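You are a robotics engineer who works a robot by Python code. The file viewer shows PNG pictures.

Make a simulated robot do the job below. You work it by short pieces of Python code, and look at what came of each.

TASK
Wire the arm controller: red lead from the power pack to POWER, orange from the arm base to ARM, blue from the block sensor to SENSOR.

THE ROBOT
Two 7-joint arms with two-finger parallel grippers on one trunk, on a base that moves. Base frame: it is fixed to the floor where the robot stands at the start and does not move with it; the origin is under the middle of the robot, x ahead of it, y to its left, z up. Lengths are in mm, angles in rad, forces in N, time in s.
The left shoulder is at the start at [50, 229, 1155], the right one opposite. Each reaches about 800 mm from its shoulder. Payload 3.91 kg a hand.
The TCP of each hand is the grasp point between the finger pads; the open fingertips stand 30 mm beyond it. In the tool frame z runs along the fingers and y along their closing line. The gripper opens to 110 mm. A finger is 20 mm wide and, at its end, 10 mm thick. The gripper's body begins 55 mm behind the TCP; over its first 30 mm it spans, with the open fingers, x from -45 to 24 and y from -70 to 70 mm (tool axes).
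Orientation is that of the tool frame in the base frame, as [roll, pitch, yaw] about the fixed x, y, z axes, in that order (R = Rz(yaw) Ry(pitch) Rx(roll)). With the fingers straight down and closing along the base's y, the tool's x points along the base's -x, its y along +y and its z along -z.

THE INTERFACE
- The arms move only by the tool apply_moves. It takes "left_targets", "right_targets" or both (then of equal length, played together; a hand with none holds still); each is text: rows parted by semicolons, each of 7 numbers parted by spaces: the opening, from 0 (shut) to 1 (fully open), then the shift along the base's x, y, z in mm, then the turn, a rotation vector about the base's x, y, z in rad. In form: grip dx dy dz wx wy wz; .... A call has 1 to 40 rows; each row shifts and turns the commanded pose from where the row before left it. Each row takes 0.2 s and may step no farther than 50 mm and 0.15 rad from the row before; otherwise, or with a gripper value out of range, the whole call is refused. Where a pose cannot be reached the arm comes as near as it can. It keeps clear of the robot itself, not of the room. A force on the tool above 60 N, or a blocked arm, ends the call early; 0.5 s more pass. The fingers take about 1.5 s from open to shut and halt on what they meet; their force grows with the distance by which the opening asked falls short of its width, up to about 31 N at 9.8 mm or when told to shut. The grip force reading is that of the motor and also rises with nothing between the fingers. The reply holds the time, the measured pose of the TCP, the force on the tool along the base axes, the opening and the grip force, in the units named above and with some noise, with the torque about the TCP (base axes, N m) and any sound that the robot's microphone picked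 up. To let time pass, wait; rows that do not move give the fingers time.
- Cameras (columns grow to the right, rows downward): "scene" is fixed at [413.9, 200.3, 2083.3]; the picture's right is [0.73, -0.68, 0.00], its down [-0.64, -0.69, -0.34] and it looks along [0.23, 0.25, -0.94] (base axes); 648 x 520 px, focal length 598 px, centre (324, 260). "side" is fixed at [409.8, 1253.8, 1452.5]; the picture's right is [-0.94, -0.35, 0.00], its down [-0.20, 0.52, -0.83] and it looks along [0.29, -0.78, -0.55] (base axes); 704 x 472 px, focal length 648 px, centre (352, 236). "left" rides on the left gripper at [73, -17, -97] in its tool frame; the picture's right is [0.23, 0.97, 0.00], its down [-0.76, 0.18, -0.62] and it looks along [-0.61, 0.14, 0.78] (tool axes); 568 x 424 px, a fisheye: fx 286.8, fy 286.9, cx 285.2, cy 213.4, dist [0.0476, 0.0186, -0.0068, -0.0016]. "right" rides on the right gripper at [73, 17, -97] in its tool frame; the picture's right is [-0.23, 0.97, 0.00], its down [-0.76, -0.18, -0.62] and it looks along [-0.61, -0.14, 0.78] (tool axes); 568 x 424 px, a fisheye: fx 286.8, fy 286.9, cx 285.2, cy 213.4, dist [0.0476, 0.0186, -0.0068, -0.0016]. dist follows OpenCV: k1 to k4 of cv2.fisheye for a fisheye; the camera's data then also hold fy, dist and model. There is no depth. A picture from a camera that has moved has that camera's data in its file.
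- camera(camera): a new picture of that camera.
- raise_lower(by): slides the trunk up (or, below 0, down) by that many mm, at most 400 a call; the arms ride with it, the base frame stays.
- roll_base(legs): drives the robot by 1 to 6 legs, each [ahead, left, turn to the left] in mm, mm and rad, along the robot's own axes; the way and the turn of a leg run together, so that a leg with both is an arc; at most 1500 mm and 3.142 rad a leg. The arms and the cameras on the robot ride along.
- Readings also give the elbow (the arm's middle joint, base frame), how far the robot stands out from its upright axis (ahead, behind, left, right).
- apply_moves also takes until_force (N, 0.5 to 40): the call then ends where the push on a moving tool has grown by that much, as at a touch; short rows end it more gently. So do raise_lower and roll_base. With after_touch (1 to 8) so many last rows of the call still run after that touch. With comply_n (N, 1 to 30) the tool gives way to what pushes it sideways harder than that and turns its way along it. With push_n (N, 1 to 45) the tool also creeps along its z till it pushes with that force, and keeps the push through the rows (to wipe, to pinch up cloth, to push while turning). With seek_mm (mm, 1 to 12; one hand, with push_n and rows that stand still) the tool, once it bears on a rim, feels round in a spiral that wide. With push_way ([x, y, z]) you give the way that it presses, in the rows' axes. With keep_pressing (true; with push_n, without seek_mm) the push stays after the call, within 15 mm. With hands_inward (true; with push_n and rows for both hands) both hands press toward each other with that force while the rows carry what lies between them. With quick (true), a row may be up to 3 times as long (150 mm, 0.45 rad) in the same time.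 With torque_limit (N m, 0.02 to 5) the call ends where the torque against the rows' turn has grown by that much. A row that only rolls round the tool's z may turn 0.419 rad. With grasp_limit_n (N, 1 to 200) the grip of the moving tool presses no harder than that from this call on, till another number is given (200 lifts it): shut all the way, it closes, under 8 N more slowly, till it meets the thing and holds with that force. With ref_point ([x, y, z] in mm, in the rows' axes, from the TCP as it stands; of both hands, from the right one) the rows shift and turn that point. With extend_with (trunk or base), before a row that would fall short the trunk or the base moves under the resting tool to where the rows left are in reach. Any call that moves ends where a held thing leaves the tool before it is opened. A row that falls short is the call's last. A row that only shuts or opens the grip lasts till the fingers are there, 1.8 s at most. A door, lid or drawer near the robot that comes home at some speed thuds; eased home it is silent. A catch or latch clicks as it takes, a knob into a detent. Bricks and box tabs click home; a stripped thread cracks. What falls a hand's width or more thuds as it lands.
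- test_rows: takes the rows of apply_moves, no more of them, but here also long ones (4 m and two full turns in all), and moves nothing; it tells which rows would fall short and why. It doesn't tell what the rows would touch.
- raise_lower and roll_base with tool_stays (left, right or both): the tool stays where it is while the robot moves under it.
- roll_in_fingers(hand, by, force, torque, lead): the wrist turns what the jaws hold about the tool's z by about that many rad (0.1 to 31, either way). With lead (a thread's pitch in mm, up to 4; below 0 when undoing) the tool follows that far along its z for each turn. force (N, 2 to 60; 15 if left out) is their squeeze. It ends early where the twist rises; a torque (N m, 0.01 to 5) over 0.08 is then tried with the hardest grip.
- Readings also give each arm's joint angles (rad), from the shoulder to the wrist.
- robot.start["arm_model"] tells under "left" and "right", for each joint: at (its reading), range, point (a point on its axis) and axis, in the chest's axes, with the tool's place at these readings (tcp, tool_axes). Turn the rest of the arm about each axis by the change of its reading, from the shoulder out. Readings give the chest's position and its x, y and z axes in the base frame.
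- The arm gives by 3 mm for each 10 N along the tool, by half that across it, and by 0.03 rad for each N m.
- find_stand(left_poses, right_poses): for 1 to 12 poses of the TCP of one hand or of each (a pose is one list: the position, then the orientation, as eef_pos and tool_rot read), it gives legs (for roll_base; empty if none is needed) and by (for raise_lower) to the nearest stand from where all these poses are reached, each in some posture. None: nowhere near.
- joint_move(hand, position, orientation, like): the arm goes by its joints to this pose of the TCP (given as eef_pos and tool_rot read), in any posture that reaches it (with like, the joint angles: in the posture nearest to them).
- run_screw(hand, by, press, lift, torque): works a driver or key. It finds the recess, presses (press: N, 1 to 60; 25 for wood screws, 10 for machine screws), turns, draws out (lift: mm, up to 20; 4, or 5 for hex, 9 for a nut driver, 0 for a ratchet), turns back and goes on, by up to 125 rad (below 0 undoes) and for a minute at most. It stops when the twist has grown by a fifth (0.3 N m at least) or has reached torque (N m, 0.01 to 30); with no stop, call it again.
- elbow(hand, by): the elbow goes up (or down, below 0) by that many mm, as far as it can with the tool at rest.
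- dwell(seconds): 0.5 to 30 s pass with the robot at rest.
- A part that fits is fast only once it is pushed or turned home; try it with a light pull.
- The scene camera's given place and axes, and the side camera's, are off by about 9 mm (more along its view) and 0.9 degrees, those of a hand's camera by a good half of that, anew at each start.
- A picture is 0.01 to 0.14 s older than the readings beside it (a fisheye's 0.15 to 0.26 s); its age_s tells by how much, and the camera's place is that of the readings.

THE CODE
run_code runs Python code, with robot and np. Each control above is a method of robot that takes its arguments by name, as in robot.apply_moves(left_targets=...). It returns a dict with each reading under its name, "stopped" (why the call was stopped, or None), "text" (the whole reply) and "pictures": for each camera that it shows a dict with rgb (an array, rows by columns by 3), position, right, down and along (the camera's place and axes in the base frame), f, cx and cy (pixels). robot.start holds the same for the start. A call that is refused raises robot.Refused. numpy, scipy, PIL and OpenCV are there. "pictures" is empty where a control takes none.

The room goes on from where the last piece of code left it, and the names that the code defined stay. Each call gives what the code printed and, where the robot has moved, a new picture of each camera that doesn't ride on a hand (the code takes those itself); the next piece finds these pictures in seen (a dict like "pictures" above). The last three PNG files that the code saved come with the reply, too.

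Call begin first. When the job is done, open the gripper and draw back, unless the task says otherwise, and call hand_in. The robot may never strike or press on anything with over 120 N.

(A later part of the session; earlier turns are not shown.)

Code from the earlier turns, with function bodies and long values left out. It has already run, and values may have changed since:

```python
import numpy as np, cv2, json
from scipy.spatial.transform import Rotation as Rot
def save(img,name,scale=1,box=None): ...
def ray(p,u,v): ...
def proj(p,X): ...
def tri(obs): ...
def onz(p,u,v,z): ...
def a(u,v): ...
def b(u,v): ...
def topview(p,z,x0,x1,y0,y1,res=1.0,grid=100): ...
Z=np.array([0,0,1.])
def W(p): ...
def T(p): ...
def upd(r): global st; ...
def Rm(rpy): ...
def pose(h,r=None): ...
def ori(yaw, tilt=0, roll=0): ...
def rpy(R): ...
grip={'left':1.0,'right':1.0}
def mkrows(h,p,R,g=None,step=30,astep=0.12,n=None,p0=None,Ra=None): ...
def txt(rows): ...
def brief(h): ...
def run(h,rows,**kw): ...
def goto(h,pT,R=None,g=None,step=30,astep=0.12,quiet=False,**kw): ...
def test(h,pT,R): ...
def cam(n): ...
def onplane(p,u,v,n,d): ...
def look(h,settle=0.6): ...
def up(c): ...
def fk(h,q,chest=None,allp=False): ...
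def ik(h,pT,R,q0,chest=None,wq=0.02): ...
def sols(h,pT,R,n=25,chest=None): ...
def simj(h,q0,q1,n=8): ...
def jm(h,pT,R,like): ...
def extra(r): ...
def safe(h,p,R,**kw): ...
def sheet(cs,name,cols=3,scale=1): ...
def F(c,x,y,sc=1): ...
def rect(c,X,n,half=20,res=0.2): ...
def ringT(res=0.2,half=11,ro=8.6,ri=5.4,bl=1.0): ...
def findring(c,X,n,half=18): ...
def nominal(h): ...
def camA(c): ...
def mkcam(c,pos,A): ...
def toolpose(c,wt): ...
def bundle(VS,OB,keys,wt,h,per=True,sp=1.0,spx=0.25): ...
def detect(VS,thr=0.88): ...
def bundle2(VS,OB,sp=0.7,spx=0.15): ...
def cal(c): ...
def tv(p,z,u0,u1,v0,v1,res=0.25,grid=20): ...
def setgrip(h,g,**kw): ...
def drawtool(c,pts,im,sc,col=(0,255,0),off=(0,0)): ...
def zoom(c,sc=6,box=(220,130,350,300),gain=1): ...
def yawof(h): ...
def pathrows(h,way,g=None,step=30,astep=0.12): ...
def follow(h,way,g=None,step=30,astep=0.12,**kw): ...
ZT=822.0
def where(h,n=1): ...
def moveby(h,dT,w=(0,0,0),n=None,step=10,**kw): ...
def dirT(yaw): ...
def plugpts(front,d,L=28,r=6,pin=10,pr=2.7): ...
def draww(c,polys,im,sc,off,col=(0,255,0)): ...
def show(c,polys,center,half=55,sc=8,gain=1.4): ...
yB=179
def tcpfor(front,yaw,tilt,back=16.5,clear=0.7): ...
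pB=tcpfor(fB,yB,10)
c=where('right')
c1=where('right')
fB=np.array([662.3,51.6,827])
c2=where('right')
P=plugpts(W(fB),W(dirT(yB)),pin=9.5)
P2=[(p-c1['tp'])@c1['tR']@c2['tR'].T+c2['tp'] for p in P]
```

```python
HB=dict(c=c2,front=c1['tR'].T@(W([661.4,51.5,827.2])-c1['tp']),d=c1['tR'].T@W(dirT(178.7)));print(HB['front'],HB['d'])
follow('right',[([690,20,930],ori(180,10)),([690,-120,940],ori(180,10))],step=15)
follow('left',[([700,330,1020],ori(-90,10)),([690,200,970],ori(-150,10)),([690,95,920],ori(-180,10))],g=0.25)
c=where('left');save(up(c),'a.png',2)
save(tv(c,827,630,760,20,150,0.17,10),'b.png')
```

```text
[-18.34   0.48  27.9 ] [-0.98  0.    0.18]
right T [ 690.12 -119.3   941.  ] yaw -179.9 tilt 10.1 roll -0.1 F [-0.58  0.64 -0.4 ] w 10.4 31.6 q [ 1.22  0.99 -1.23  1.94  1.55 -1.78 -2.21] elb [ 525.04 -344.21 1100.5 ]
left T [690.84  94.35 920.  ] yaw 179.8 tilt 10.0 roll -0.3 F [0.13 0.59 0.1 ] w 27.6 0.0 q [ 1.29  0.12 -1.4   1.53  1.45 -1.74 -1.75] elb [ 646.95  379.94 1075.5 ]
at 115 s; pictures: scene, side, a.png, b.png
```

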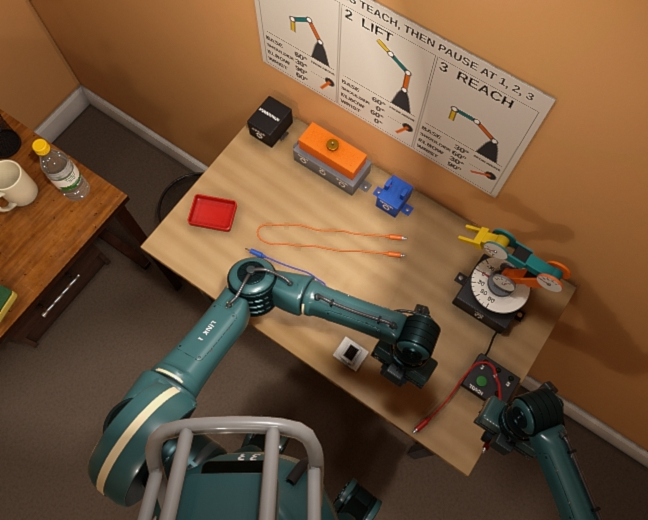

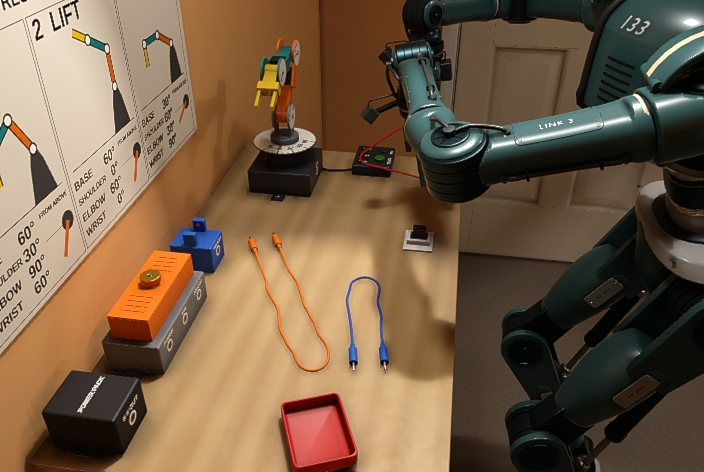

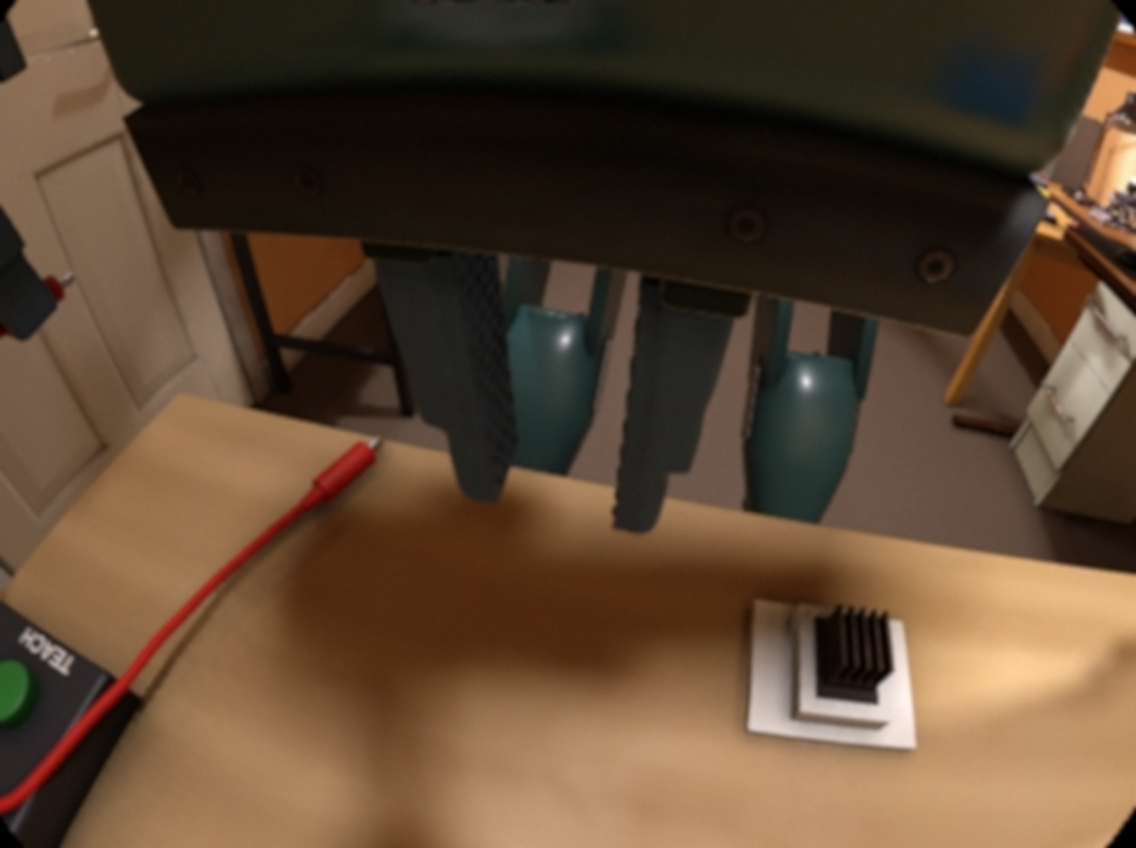

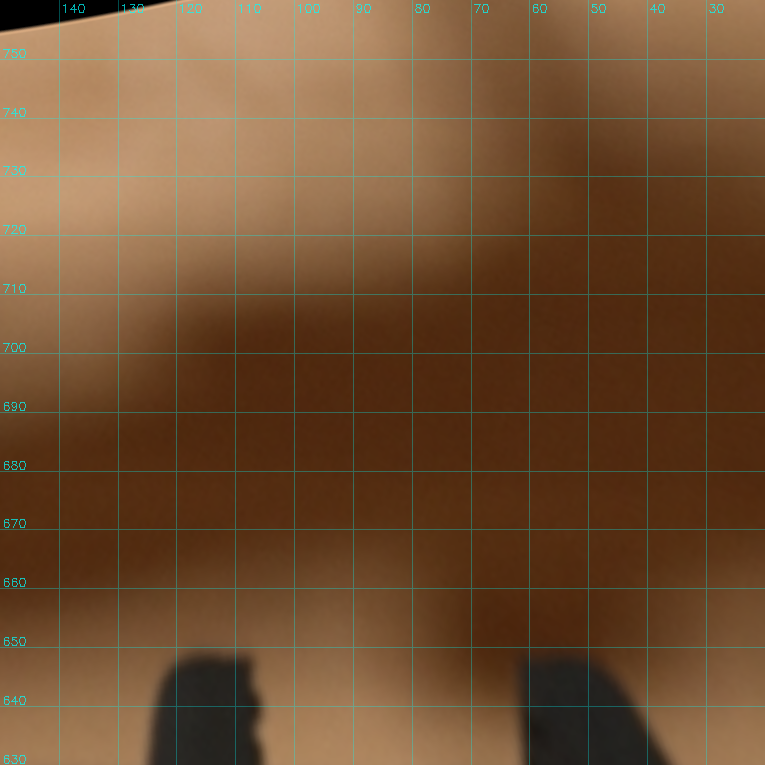

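```python
follow('left',[([700,200,990],ori(-120,10)),([690,110,985],ori(-90,20))])
c=where('left');cr=where('right')
P=plugpts(cr['tp']+cr['tR']@HB['front'],cr['tR']@HB['d'],pin=9.5)
P.append(np.array([[10,-15,-30],[10,-15,30],[-10,-15,30],[-10,-15,-30]])@cr['tR'].T+cr['tp'])
save(up(c),'a.png',2)
save(show(c,P,P[0][0],35,10),'b.png')
```

```text
left T [689.96 111.43 986.6 ] yaw -89.8 tilt 20.2 roll 0.2 F [-0.04 -1.12 -0.4 ] w 27.6 0.0 q [ 1.23  0.35 -1.18  1.89  1.38 -1.57 -0.13] elb [ 627.21  454.66 1066.5 ]
at 120 s; pictures: scene, side, a.png, b.png
```

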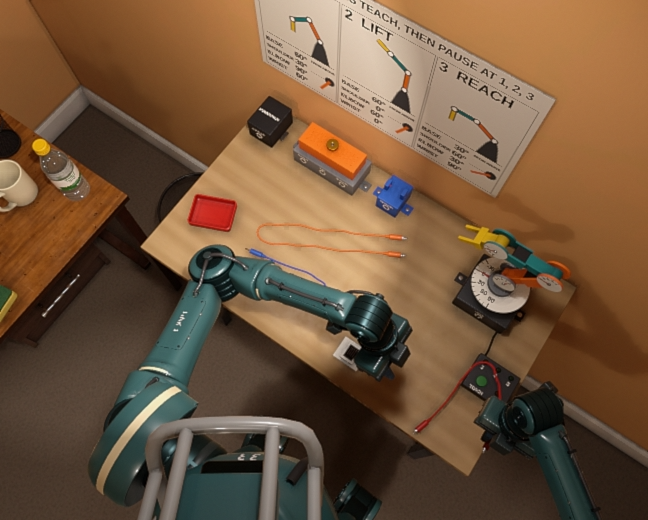

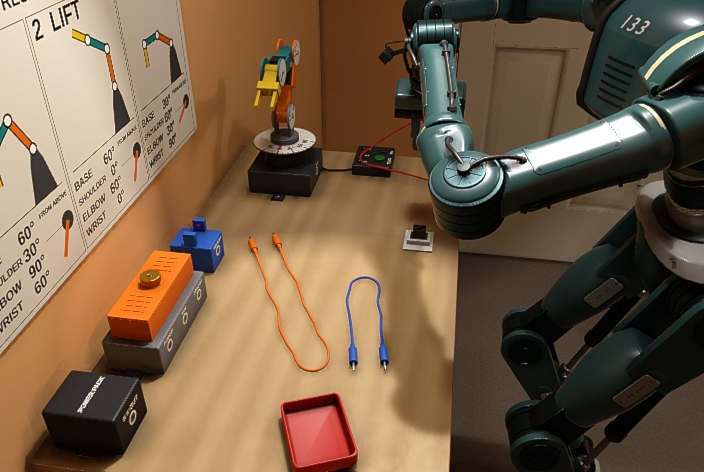

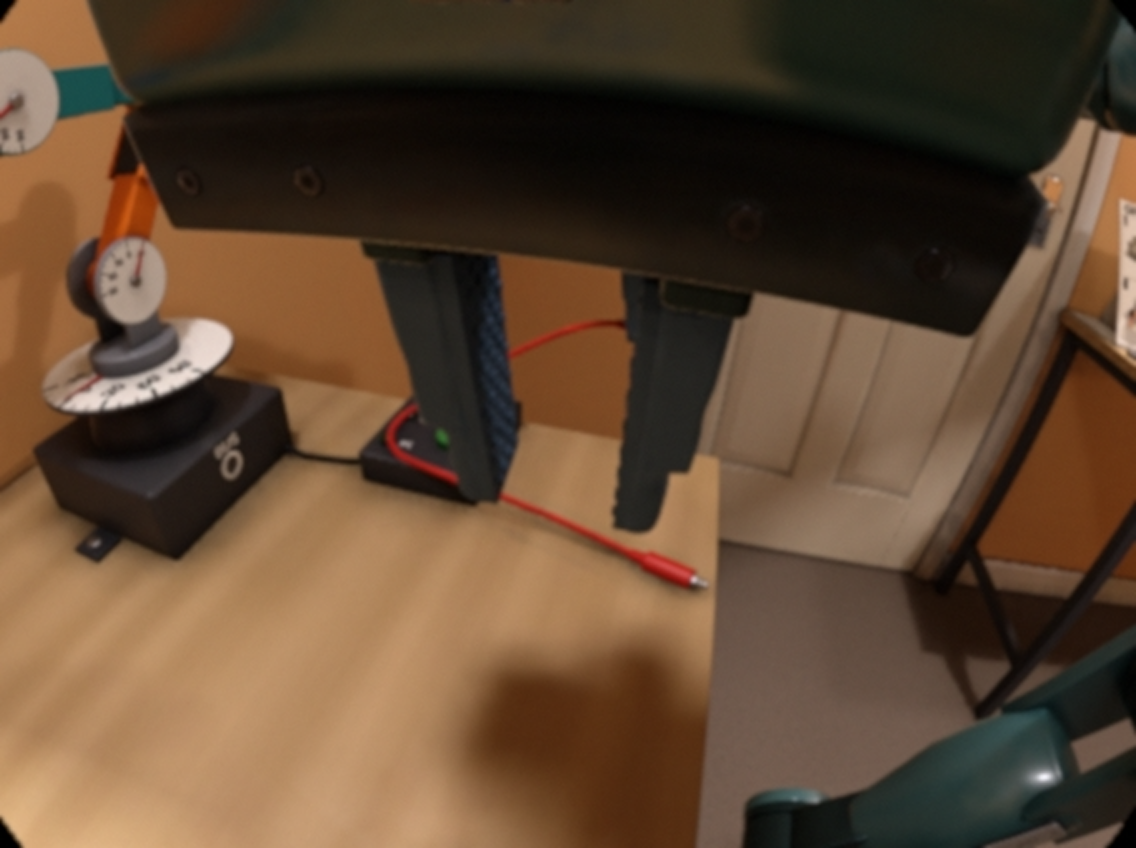

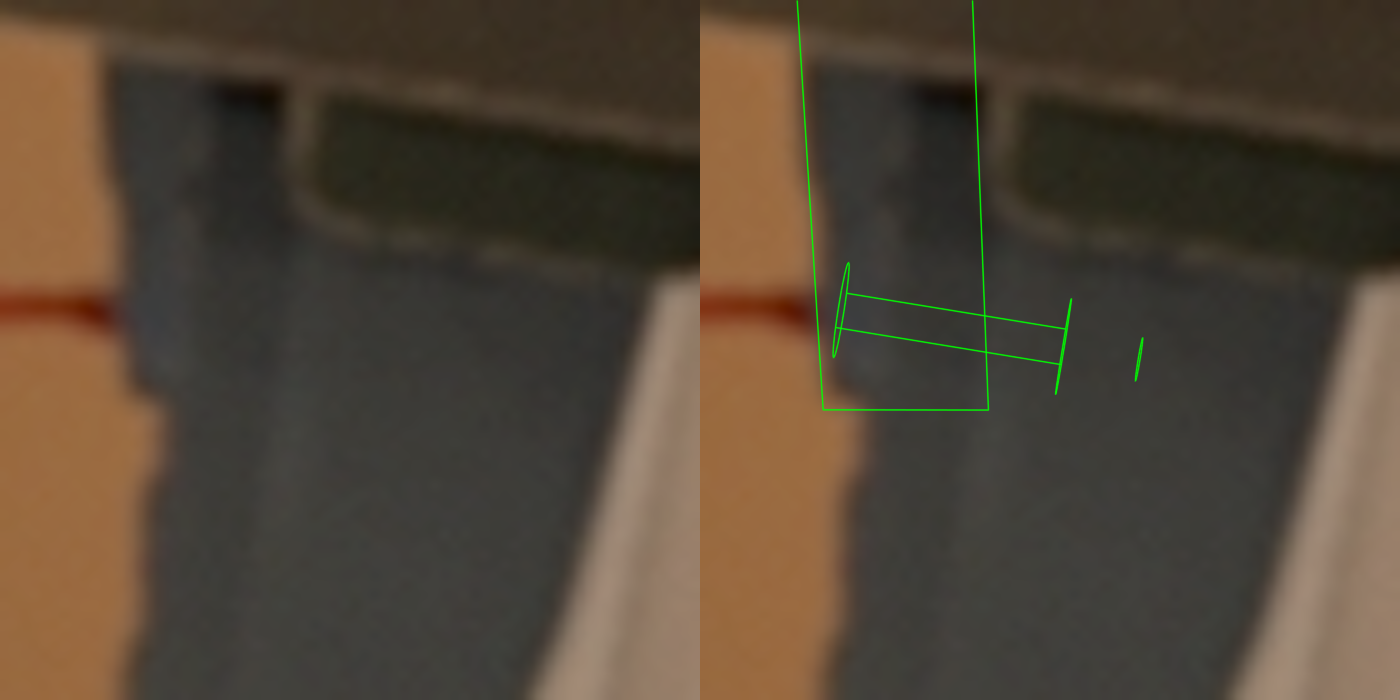

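```python
_e2=extra
def extra(r):
    ls=[l for l in r['text'].split('\n') if not l.startswith(('t:','trunk travel','robot x','stands out','chest ','left joints allow','right joints allow')) and not any(l.startswith(h+'_'+k) for h in('left','right') for k in('eef','tool_rot','force:','wrist','grip_w','grasp_f','joint','elbow','mean'))]
    if ls or r['stopped']: print('  >>',r['stopped'],'|',' | '.join(ls))
follow('left',[([680,80,945],ori(-90,30))],g=0.9)
c=where('left');cr=where('right')
P=plugpts(cr['tp']+cr['tR']@HB['front'],cr['tR']@HB['d'],pin=9.5)
P.append(np.array([[10,-15,-30],[10,-15,30],[-10,-15,30],[-10,-15,-30]])@cr['tR'].T+cr['tp'])
save(up(c),'a.png',2)
save(show(c,P,P[0][0],35,10),'b.png')
```

```text
left T [680.46  80.54 942.2 ] yaw -90.0 tilt 30.3 roll -0.2 F [-0.2   0.04 -0.2 ] w 98.9 0.1 q [ 1.08  0.36 -1.2   1.9   1.27 -1.36 -0.17] elb [ 610.99  456.76 1025.  ]
at 122 s; pictures: scene, side, a.png, b.png
```

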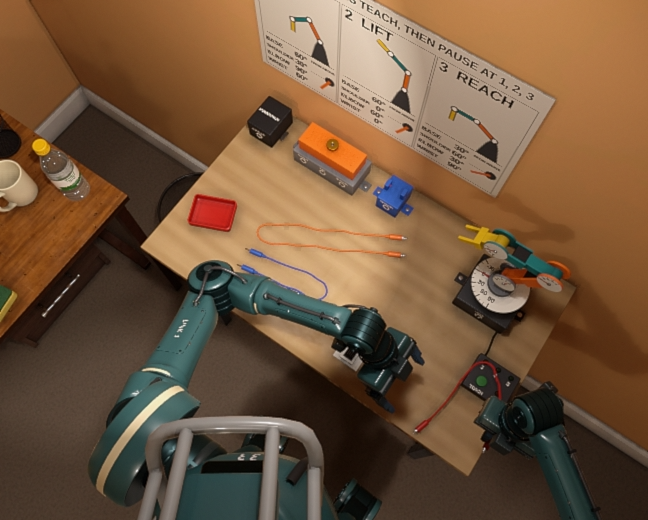

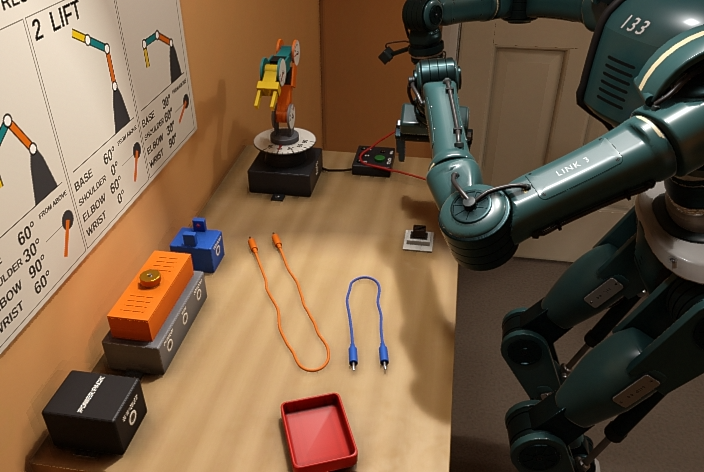

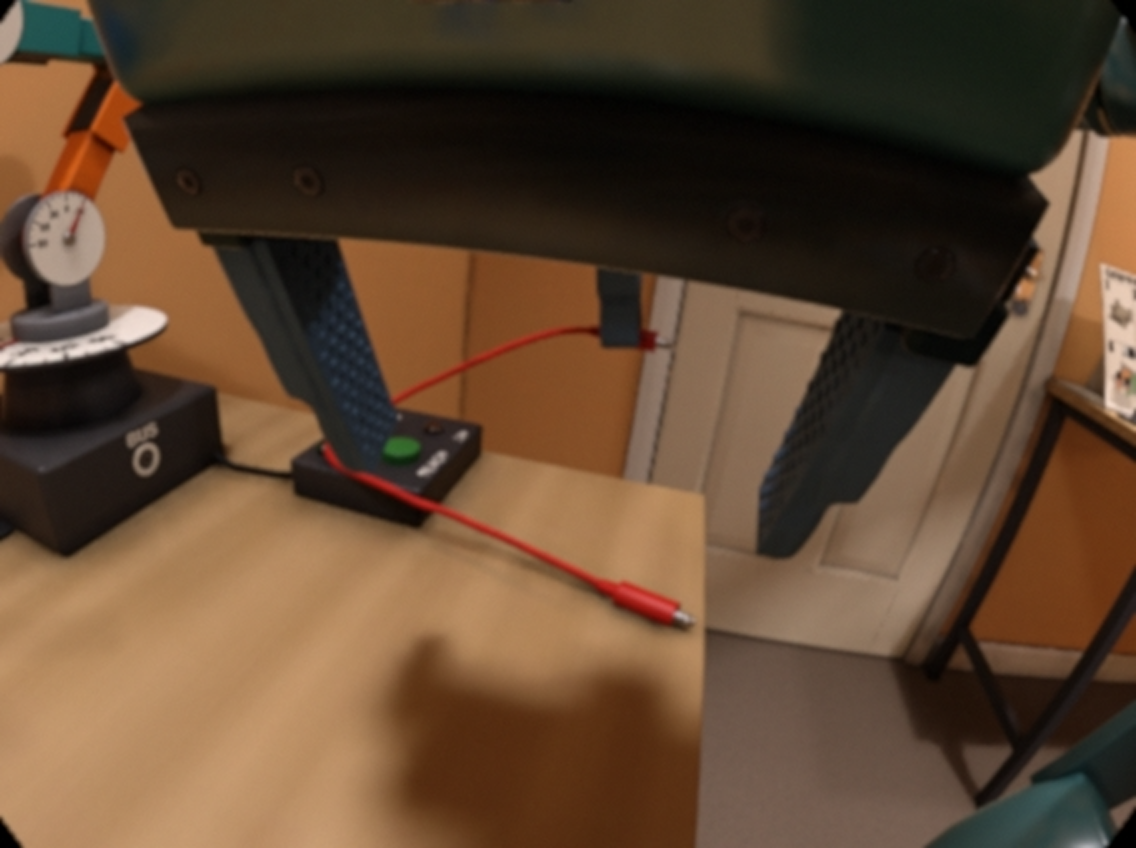

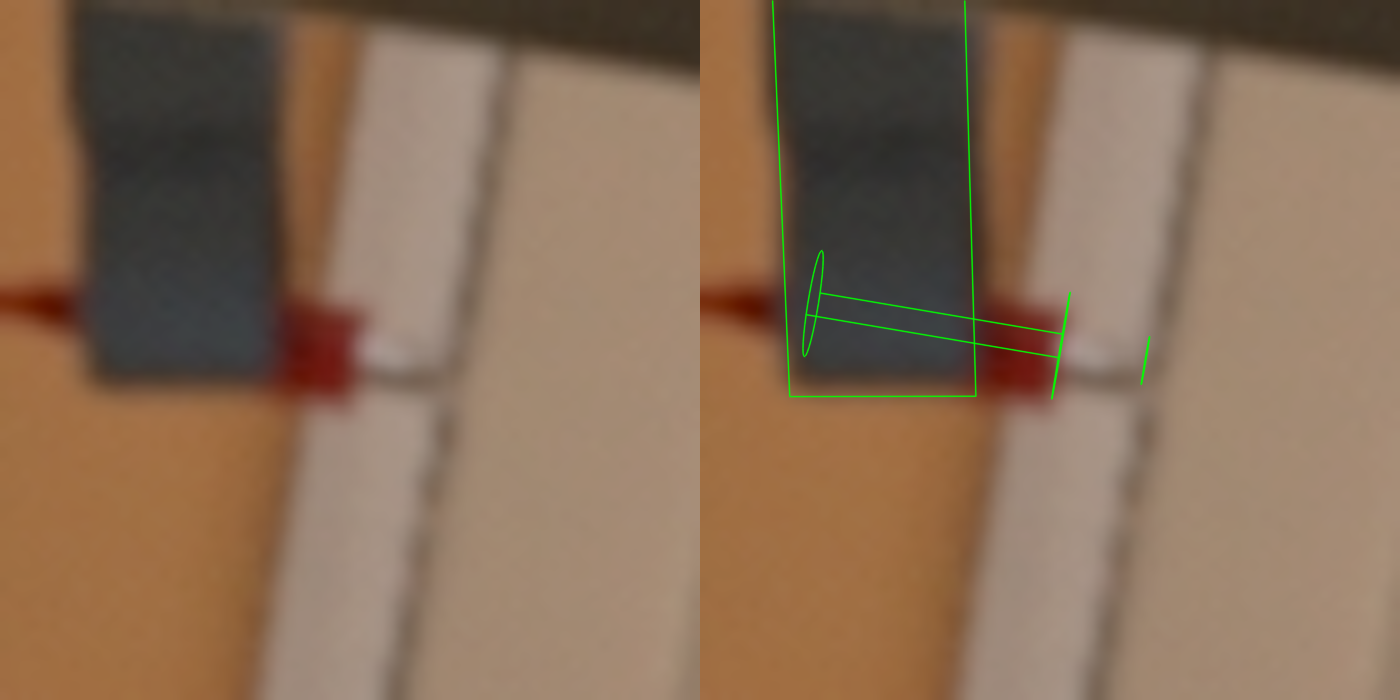

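```python
follow('left',[([700,200,1010],ori(-90,15)),([700,370,1030],ori(-90,10))],g=0.25)
follow('right',[([705,-100,960],ori(180,10)),([705,30,940],ori(180,10)),([705,50,880],ori(180,10))],step=12)
c=where('right');save(up(c),'a.png',2)
```

```text
left T [ 698.93  368.61 1031.5 ] yaw -90.2 tilt 10.2 roll -0.1 F [-0.07 -0.8  -1.  ] w 27.5 0.0 q [ 1.26  1.01 -0.98  2.01  1.67 -1.79 -0.6 ] elb [ 519.71  614.62 1110.7 ]
right T [705.34  50.04 879.  ] yaw -180.0 tilt 10.1 roll -0.0 F [ 0.24 -0.77 -0.4 ] w 10.4 31.1 q [ 1.24  0.5  -1.44  1.73  1.44 -1.65 -1.92] elb [ 614.56 -224.63 1067.  ]
at 131 s; pictures: scene, side, a.png
```

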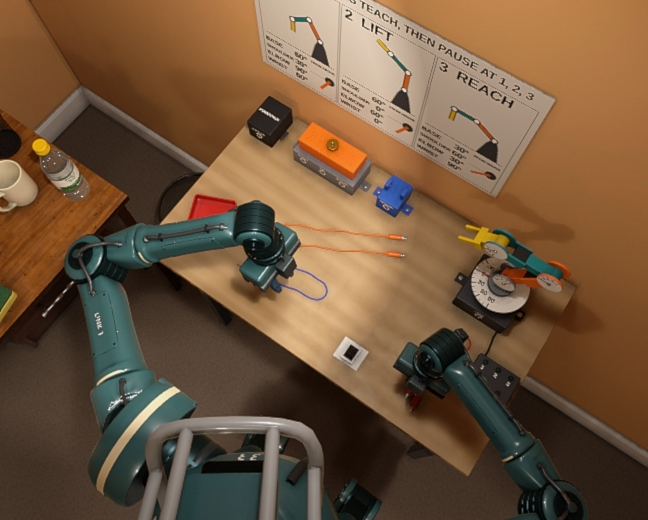

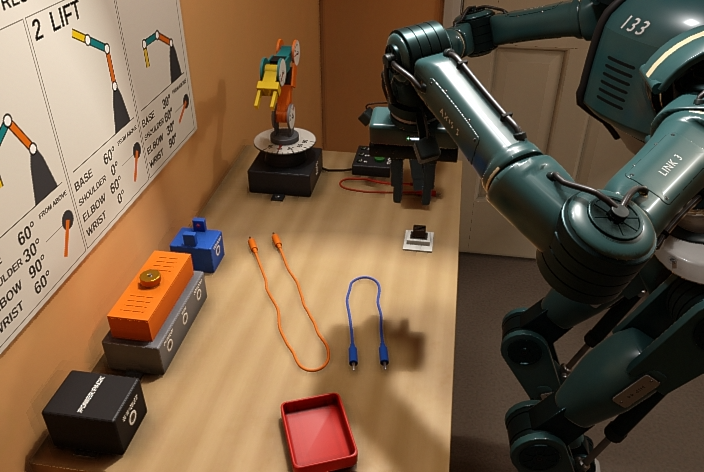

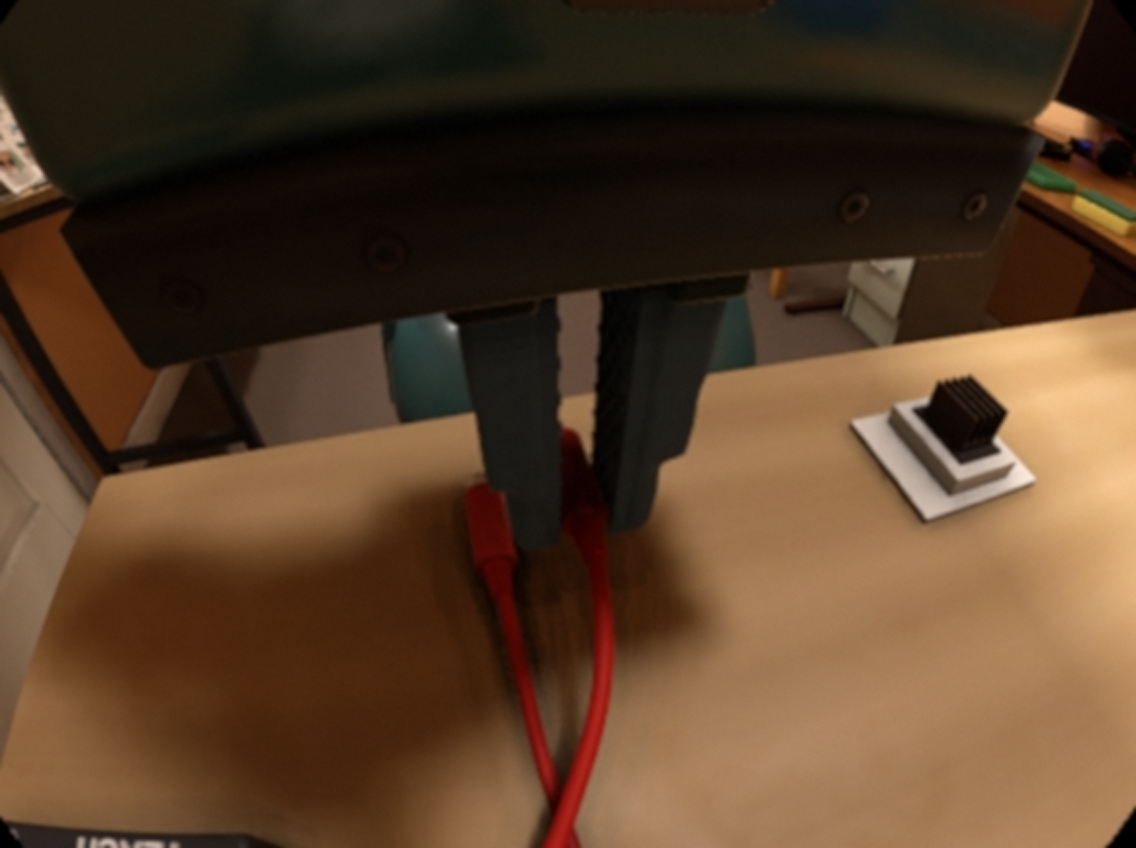

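```python
goto('right',[705,85,862],ori(180,10),step=10)
moveby('right',[0,0,-11],n=8,until_force=2);brief('right')
moveby('right',[0,0,0.7])
setgrip('right',0.25)
goto('right',[705,85,920],ori(180,10),step=15)
c=where('right');save(up(c),'a.png',2)
save(tv(c,826.5,640,770,0,130,0.17,10),'b.png')
```

```text
right T [704.67  84.07 862.6 ] yaw -180.0 tilt 10.1 roll -0.0 F [-0.5   0.52  0.2 ] w 10.4 30.8 q [ 1.21  0.39 -1.46  1.65  1.4  -1.62 -1.89] elb [ 622.32 -194.18 1055.5 ]
right T [705.55  84.38 851.1 ] yaw -180.0 tilt 10.1 roll -0.0 F [-0.71 -0.46  0.1 ] w 10.4 30.9 q [ 1.2   0.39 -1.47  1.64  1.39 -1.61 -1.9 ] elb [ 623.03 -190.96 1049.7 ]
right T [705.94  85.22 921.9 ] yaw 179.9 tilt 10.0 roll -0.1 F [-0.97  0.72 -0.6 ] w 27.7 0.0 q [ 1.29  0.4  -1.38  1.7   1.49 -1.73 -1.85] elb [ 632.9  -194.03 1079.  ]
at 141 s; pictures: scene, side, a.png, b.png
```

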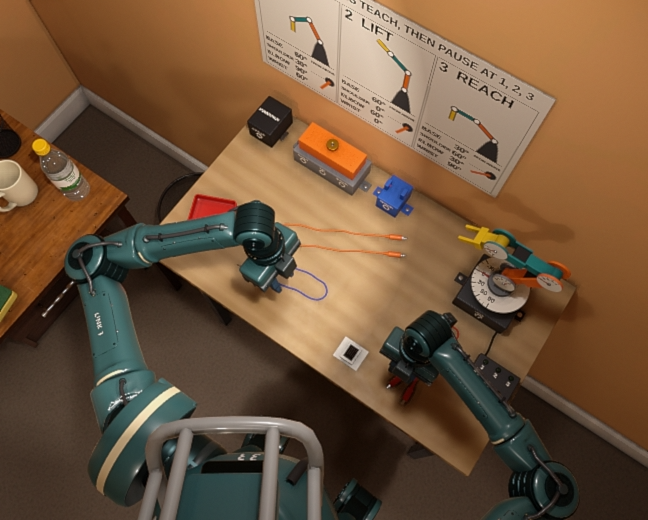

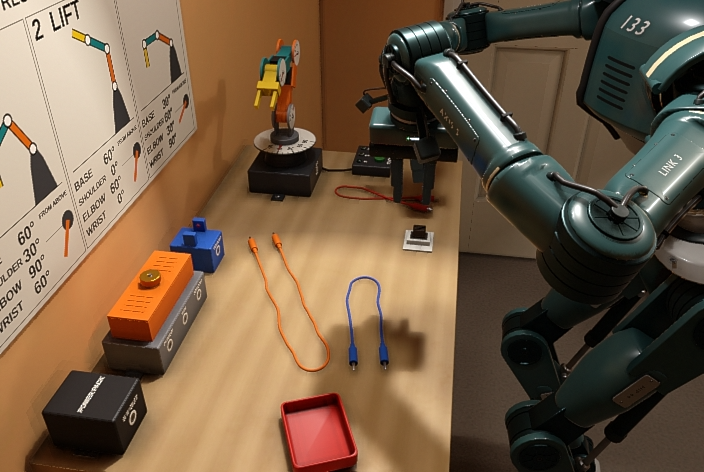

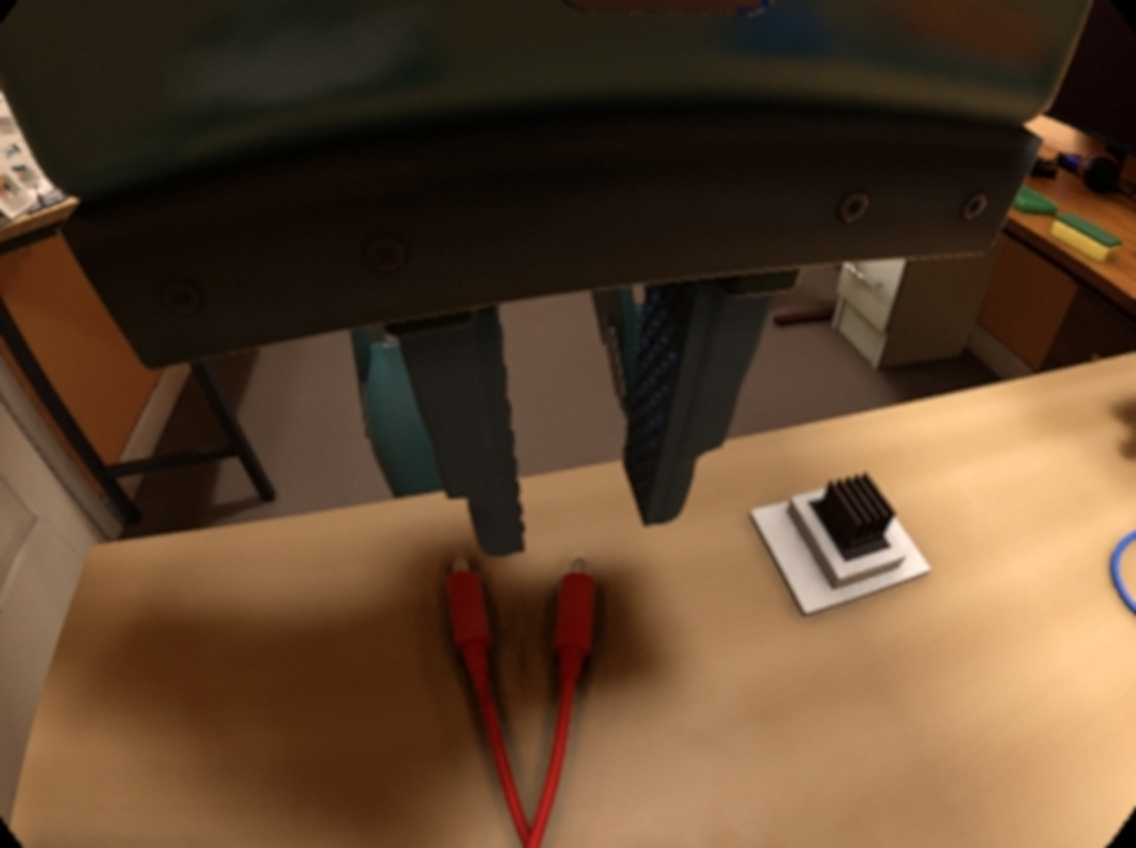

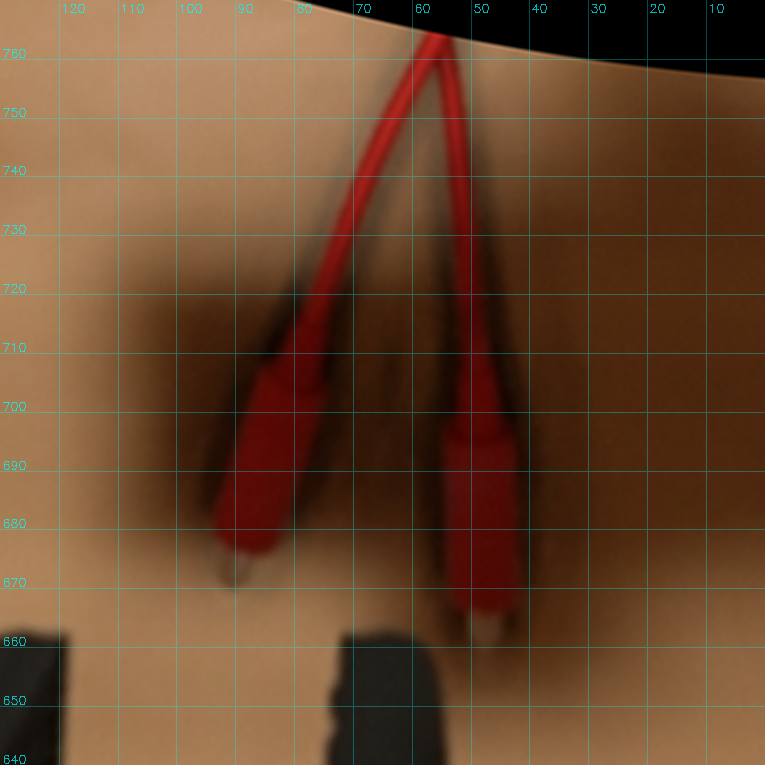

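```python
cR=c
follow('right',[([705,60,980],ori(180,5)),([700,-120,1020],ori(90,5)),([690,-200,1060],ori(0,15))])
follow('left',[([690,200,970],ori(-150,10)),([700,85,900],ori(163,10))],g=0.2)
c=where('left')
from scipy.optimize import minimize
def cmask(img,col):
    f=img.astype(np.float32)+2;R_,G_,B_=f[...,0],f[...,1],f[...,2]
    if col=='red': v=(0.36-G_/R_)/0.12
    elif col=='orange': v=np.minimum((0.30-B_/R_)/0.08,(0.56-G_/R_)/0.08)
    else: v=(B_/R_-1.25)/0.5
    return np.clip(0.5+v/2*1.0,0,1)
def circ(c0,d,r):
    e1=np.cross(d,Z);e1/=np.linalg.norm(e1);e2=np.cross(e1,d);t=np.linspace(0,2*np.pi,24,endpoint=False)[:,None]
    return c0+r*(np.cos(t)*e1+np.sin(t)*e2)
def render(c,front,d,box,ss=4,L=28,r=5.6):
    im=np.zeros(((box[3]-box[1])*ss,(box[2]-box[0])*ss),np.uint8)
    for s0,r0,s1,r1 in[(0,r,L,r),(L,4.1,L+11,2.6),(L+11,2,L+25,2)]:
        q=(proj(c,np.vstack([circ(front-s0*d,d,r0),circ(front-s1*d,d,r1)]))-box[:2]+.5)*ss-.5
        cv2.fillConvexPoly(im,cv2.convexHull(np.round(q*16).astype(np.int32)),255,cv2.LINE_8,4)
    return cv2.GaussianBlur(cv2.resize(im,None,fx=1/ss,fy=1/ss,interpolation=cv2.INTER_AREA).astype(np.float32)/255,(0,0),0.7)
def fitplug(cs,f0,yaw,col,z=826.6,free=False):
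    data=[]
    for c in cs:
        d=W(dirT(yaw));f=W([f0[0],f0[1],z]);uv=proj(c,np.array([f+8*d,f-42*d]))
        box=np.r_[np.maximum(uv.min(0)-25,0),np.minimum(uv.max(0)+25,[568,424])].astype(int)
        reg=np.zeros((box[3]-box[1],box[2]-box[0]),np.uint8)
        q=proj(c,np.vstack([circ(f+5*d,d,10),circ(f-38*d,d,10)]))-box[:2]
        cv2.fillConvexPoly(reg,cv2.convexHull(np.round(q).astype(np.int32)),1)
        data.append((c,box,reg,cmask(c['rgb'][box[1]:box[3],box[0]:box[2]],col)))
    def cost(x):
        kw=dict(L=28+x[3],r=5.6+x[4]/3) if free else {}
        return sum((((render(c,W([f0[0]+x[0],f0[1]+x[1],z]),W(dirT(yaw+2*x[2])),box,**kw)-m)**2)*reg).sum() for c,box,reg,m in data)
    n=5 if free else 3;x=np.zeros(n)
    for sz in(2,0.6):
        o=minimize(cost,x,method='Nelder-Mead',options=dict(initial_simplex=np.vstack([x,x+sz*np.eye(n)]),xatol=0.02,fatol=0.02));x=o.x
    f=np.array([f0[0]+x[0],f0[1]+x[1],z]);print('fit',f,'yaw %.1f'%(yaw+2*x[2]),'cost %.1f'%o.fun,x[3:])
    return f,yaw+2*x[2]
fitplug([cR],[679,88],163,'red',free=True);fitplug([c],[679,88],163,'red',free=True)
f,y=fitplug([c],[679,88],163,'red')
save(show(c,plugpts(W(f),W(dirT(y)),r=5.6,pin=9.5),W(f-14*dirT(y)),45,8),'a.png')
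```

```text
right T [ 690.56 -199.02 1060.7 ] yaw 0.1 tilt 15.0 roll -0.3 F [ 0.37 -1.1  -0.6 ] w 27.7 0.0 q [ 1.52  1.37 -1.19  2.16  1.55 -1.67  0.78] elb [ 428.15 -395.24 1158.8 ]
left T [699.55  85.49 900.4 ] yaw 163.0 tilt 9.8 roll -0.2 F [0.2  0.47 0.  ] w 21.8 0.1 q [ 1.28  0.06 -1.44  1.44  1.42 -1.72 -2.08] elb [ 643.79  363.54 1072.7 ]
fit [681.36  88.27 826.6 ] yaw 161.0 cost 33.1 [1.68 3.68]
fit [682.51  87.6  826.6 ] yaw 161.8 cost 36.3 [0.09 4.2 ]
fit [681.87  88.05 826.6 ] yaw 161.6 cost 132.6 []
at 153 s; pictures: scene, side, a.png
```

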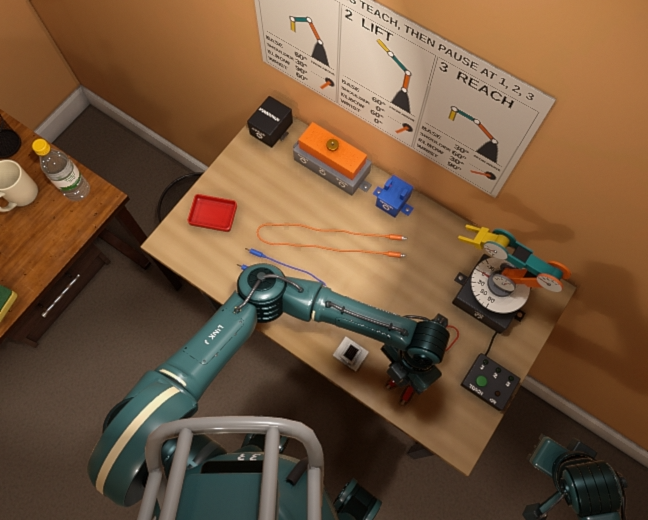

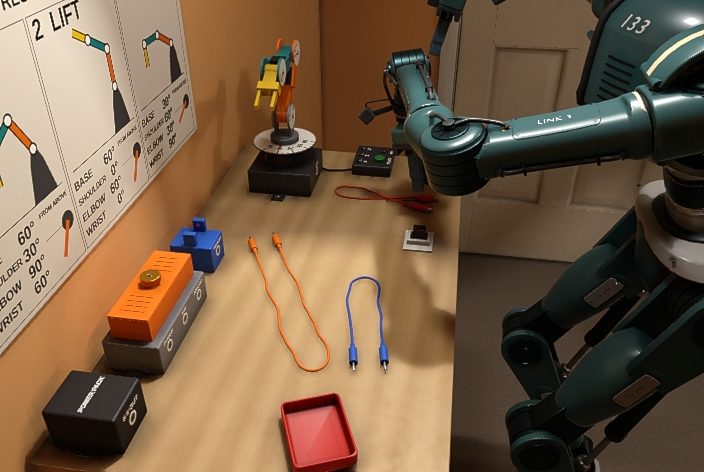

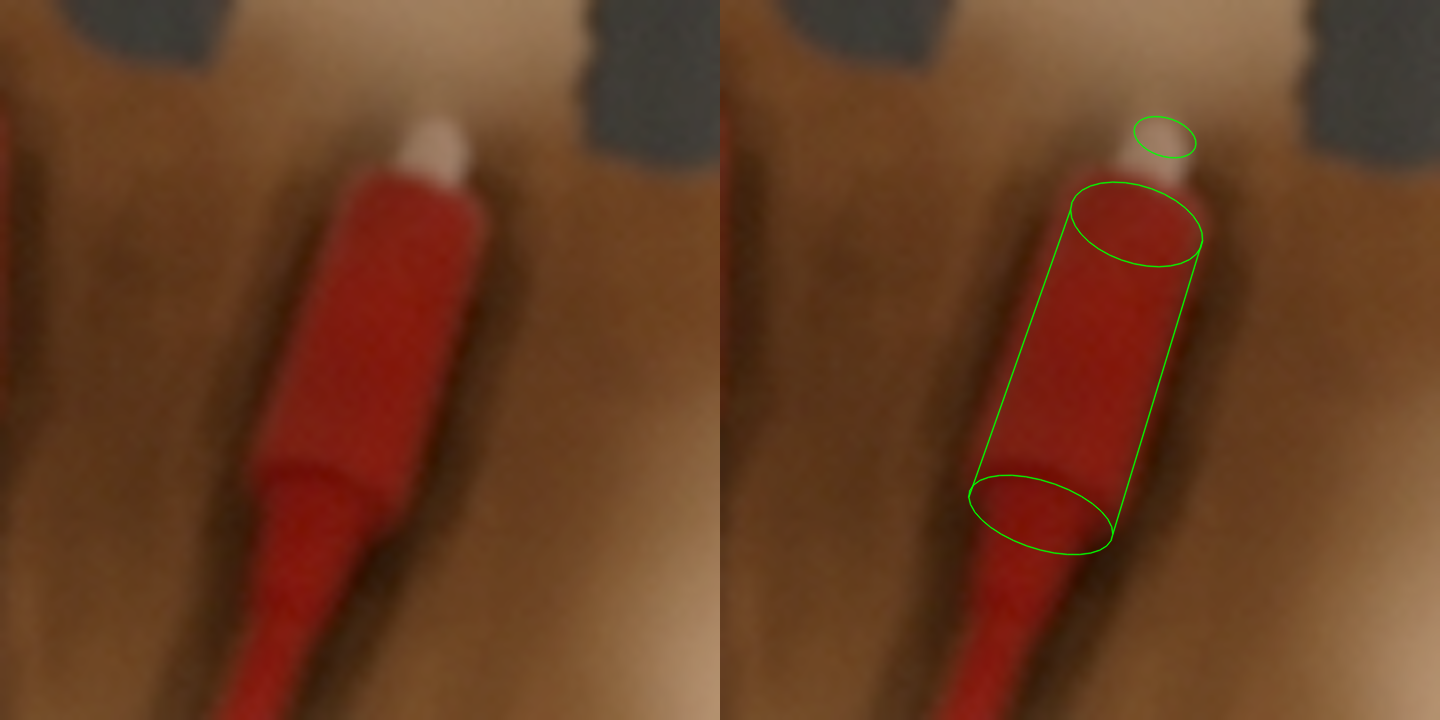

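```python
ZT=820.8
def cmask(img,col):
    f=img.astype(np.float32)+2;R_,G_,B_=f[...,0],f[...,1],f[...,2]
    if col=='red': v=(0.29-G_/R_)/0.07
    elif col=='orange': v=np.minimum((0.22-B_/R_)/0.06,(0.52-G_/R_)/0.06)
    else: v=(B_/R_-1.6)/0.5
    return np.clip(0.5+v/2*1.0,0,1)
render.__defaults__=(4,28,6.0)
fitplug.__defaults__=(826.8,False)
f,y=fitplug([c],f[:2],y,'red')
def corr(h,c,pT,R,**kw):
    # relative move from the averaged pose estimate of view c
    dp=W(pT)-c['tp'];w=Rot.from_matrix(R@c['tR'].T).as_rotvec()
    n=int(max(1,np.ceil(np.linalg.norm(dp)/10),np.ceil(np.linalg.norm(w)/0.08)))
    return run(h,[[grip[h],*(dp/n),*(w/n)]]*n,**kw)
p=tcpfor(f,y,10,16);print(p)
corr('left',c,p+[0,0,13],ori(y,10))
c=where('left');f,y=fitplug([c],f[:2],y,'red');p=tcpfor(f,y,10,16);print(p,T(c['tp']))
save(show(c,plugpts(W(f),W(dirT(y)),r=6,pin=9.5),W(f-14*dirT(y)),55,7),'a.png')
```

```text
fit [682.37  87.89 826.8 ] yaw 161.7 cost 33.5 []
[701.91  81.42 852.78]
fit [682.88  87.83 826.8 ] yaw 161.5 cost 63.4 []
[702.4   81.31 852.78] [702.04  81.54 864.83]
at 154 s; pictures: scene, side, a.png
```

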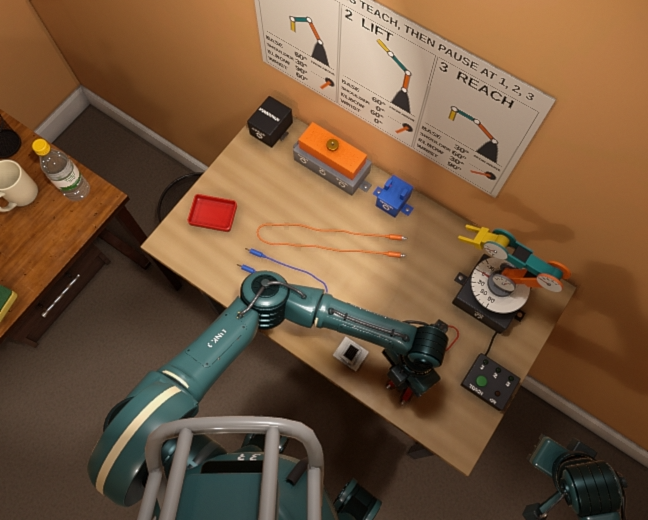

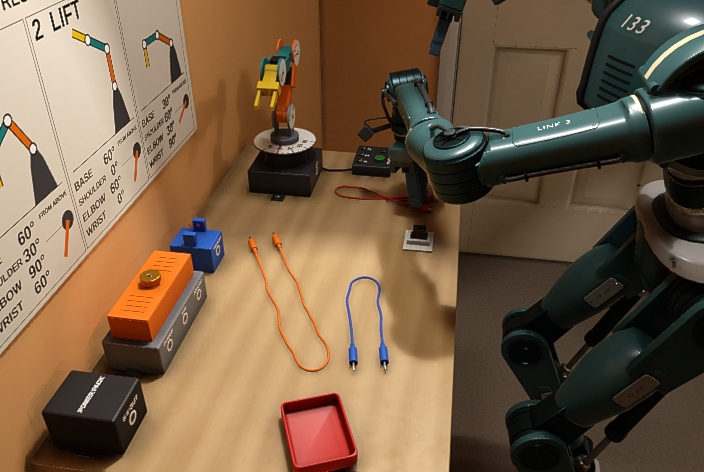

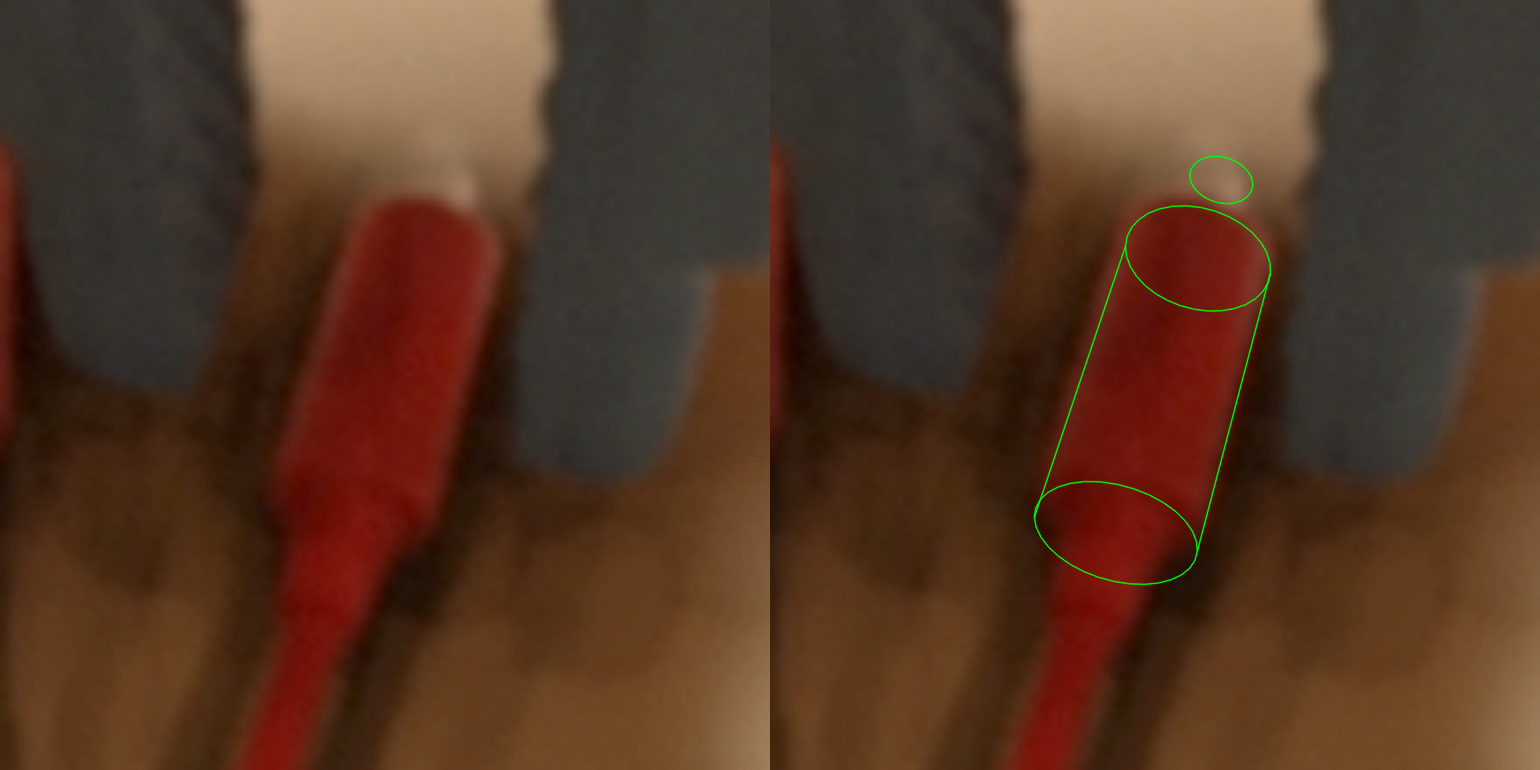

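```python
def meanF(h,t=0.6):
    r=upd(robot.dwell(seconds=t));return T(r.get(h+'_mean force',r[h+'_force']))
HOLD={}
def grab(h,c,f,y,col,tilt=10,back=16):
    p=tcpfor(f,y,tilt,back)
    corr(h,c,p+[0,0,3],ori(y,tilt),until_force=4)
    r=moveby(h,[0,0,-7],n=10,until_force=2.0)
    F_=meanF(h);print('touch',F_);brief(h)
    up_=max(0,F_[2])*0.3+0.3
    moveby(h,[0,0,up_]);print('after',meanF(h))
    c0=where(h);print('tcp',T(c0['tp']))
    f,y=fitplug([c0],f[:2],y,col,z=T(c0['tp'])[2]-(851.6-826.8)+(0 if tilt==10 else 31.28-30*np.cos(np.radians(tilt))-10*np.sin(np.radians(tilt))))
    setgrip(h,0.125);setgrip(h,0);brief(h)
    c1=where(h)
    fr=c1['tR'].T@(W(f+0.7*dirT(y))-c1['tp']);d=c1['tR'].T@W(dirT(y));print('in hand',fr,d)
    fr[1]=0;d[1]=0;d/=np.linalg.norm(d)
    HOLD[h]=dict(front=fr,d=d,c1=c1,col=col)
    moveby(h,[0,0,25],step=6);c2=where(h);brief(h);HOLD[h]['c2']=c2
    save(np.vstack([held(h,c1),held(h,c2)]),'a.png')
def held(h,c,extra_=[],half=45,sc=7):
    H=HOLD[h];f=c['tp']+c['tR']@H['front'];d=c['tR']@H['d']
    return show(c,plugpts(f,d,r=6,pin=9.5)+extra_,f-10*d,half,sc)
grab('left',c,f,y,'red')
```

```text
>> stopped in row 9 (left hand): the force on the tool changed by as much as was asked; the commanded pose now lies on the row's line, as far along as the tool got | stopped in row 9 (left hand): the force on the tool changed by as much as was asked; the commanded pose now lies on the row's line, as far along as the tool got
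touch [ 0.02 -0.13  0.4 ]
left T [702.83  83.14 850.8 ] yaw 161.5 tilt 10.0 roll 0.2 F [ 0.15 -0.24  0.6 ] w 21.9 0.0 q [ 1.23  0.04 -1.51  1.36  1.37 -1.63 -2.15] elb [ 637.27  356.67 1056.  ]
after [-0.32  0.04 -0.05]
tcp [702.73  82.05 851.37]
fit [682.99  87.77 826.57] yaw 161.6 cost 105.1 []
left T [702.94  83.21 850.8 ] yaw 161.5 tilt 10.0 roll 0.2 F [0.09 0.9  0.6 ] w 10.5 30.7 q [ 1.23  0.04 -1.51  1.36  1.37 -1.63 -2.15] elb [ 637.27  356.67 1056.  ]
in hand [-16.6    0.76  28.11] [-0.98  0.    0.17]
left T [702.34  81.4  875.1 ] yaw 161.5 tilt 10.0 roll 0.2 F [ 0.27  0.76 -0.2 ] w 10.5 30.3 q [ 1.26  0.04 -1.48  1.39  1.4  -1.68 -2.13] elb [ 642.56  357.46 1066.9 ]
at 164 s; pictures: scene, side, a.png
```

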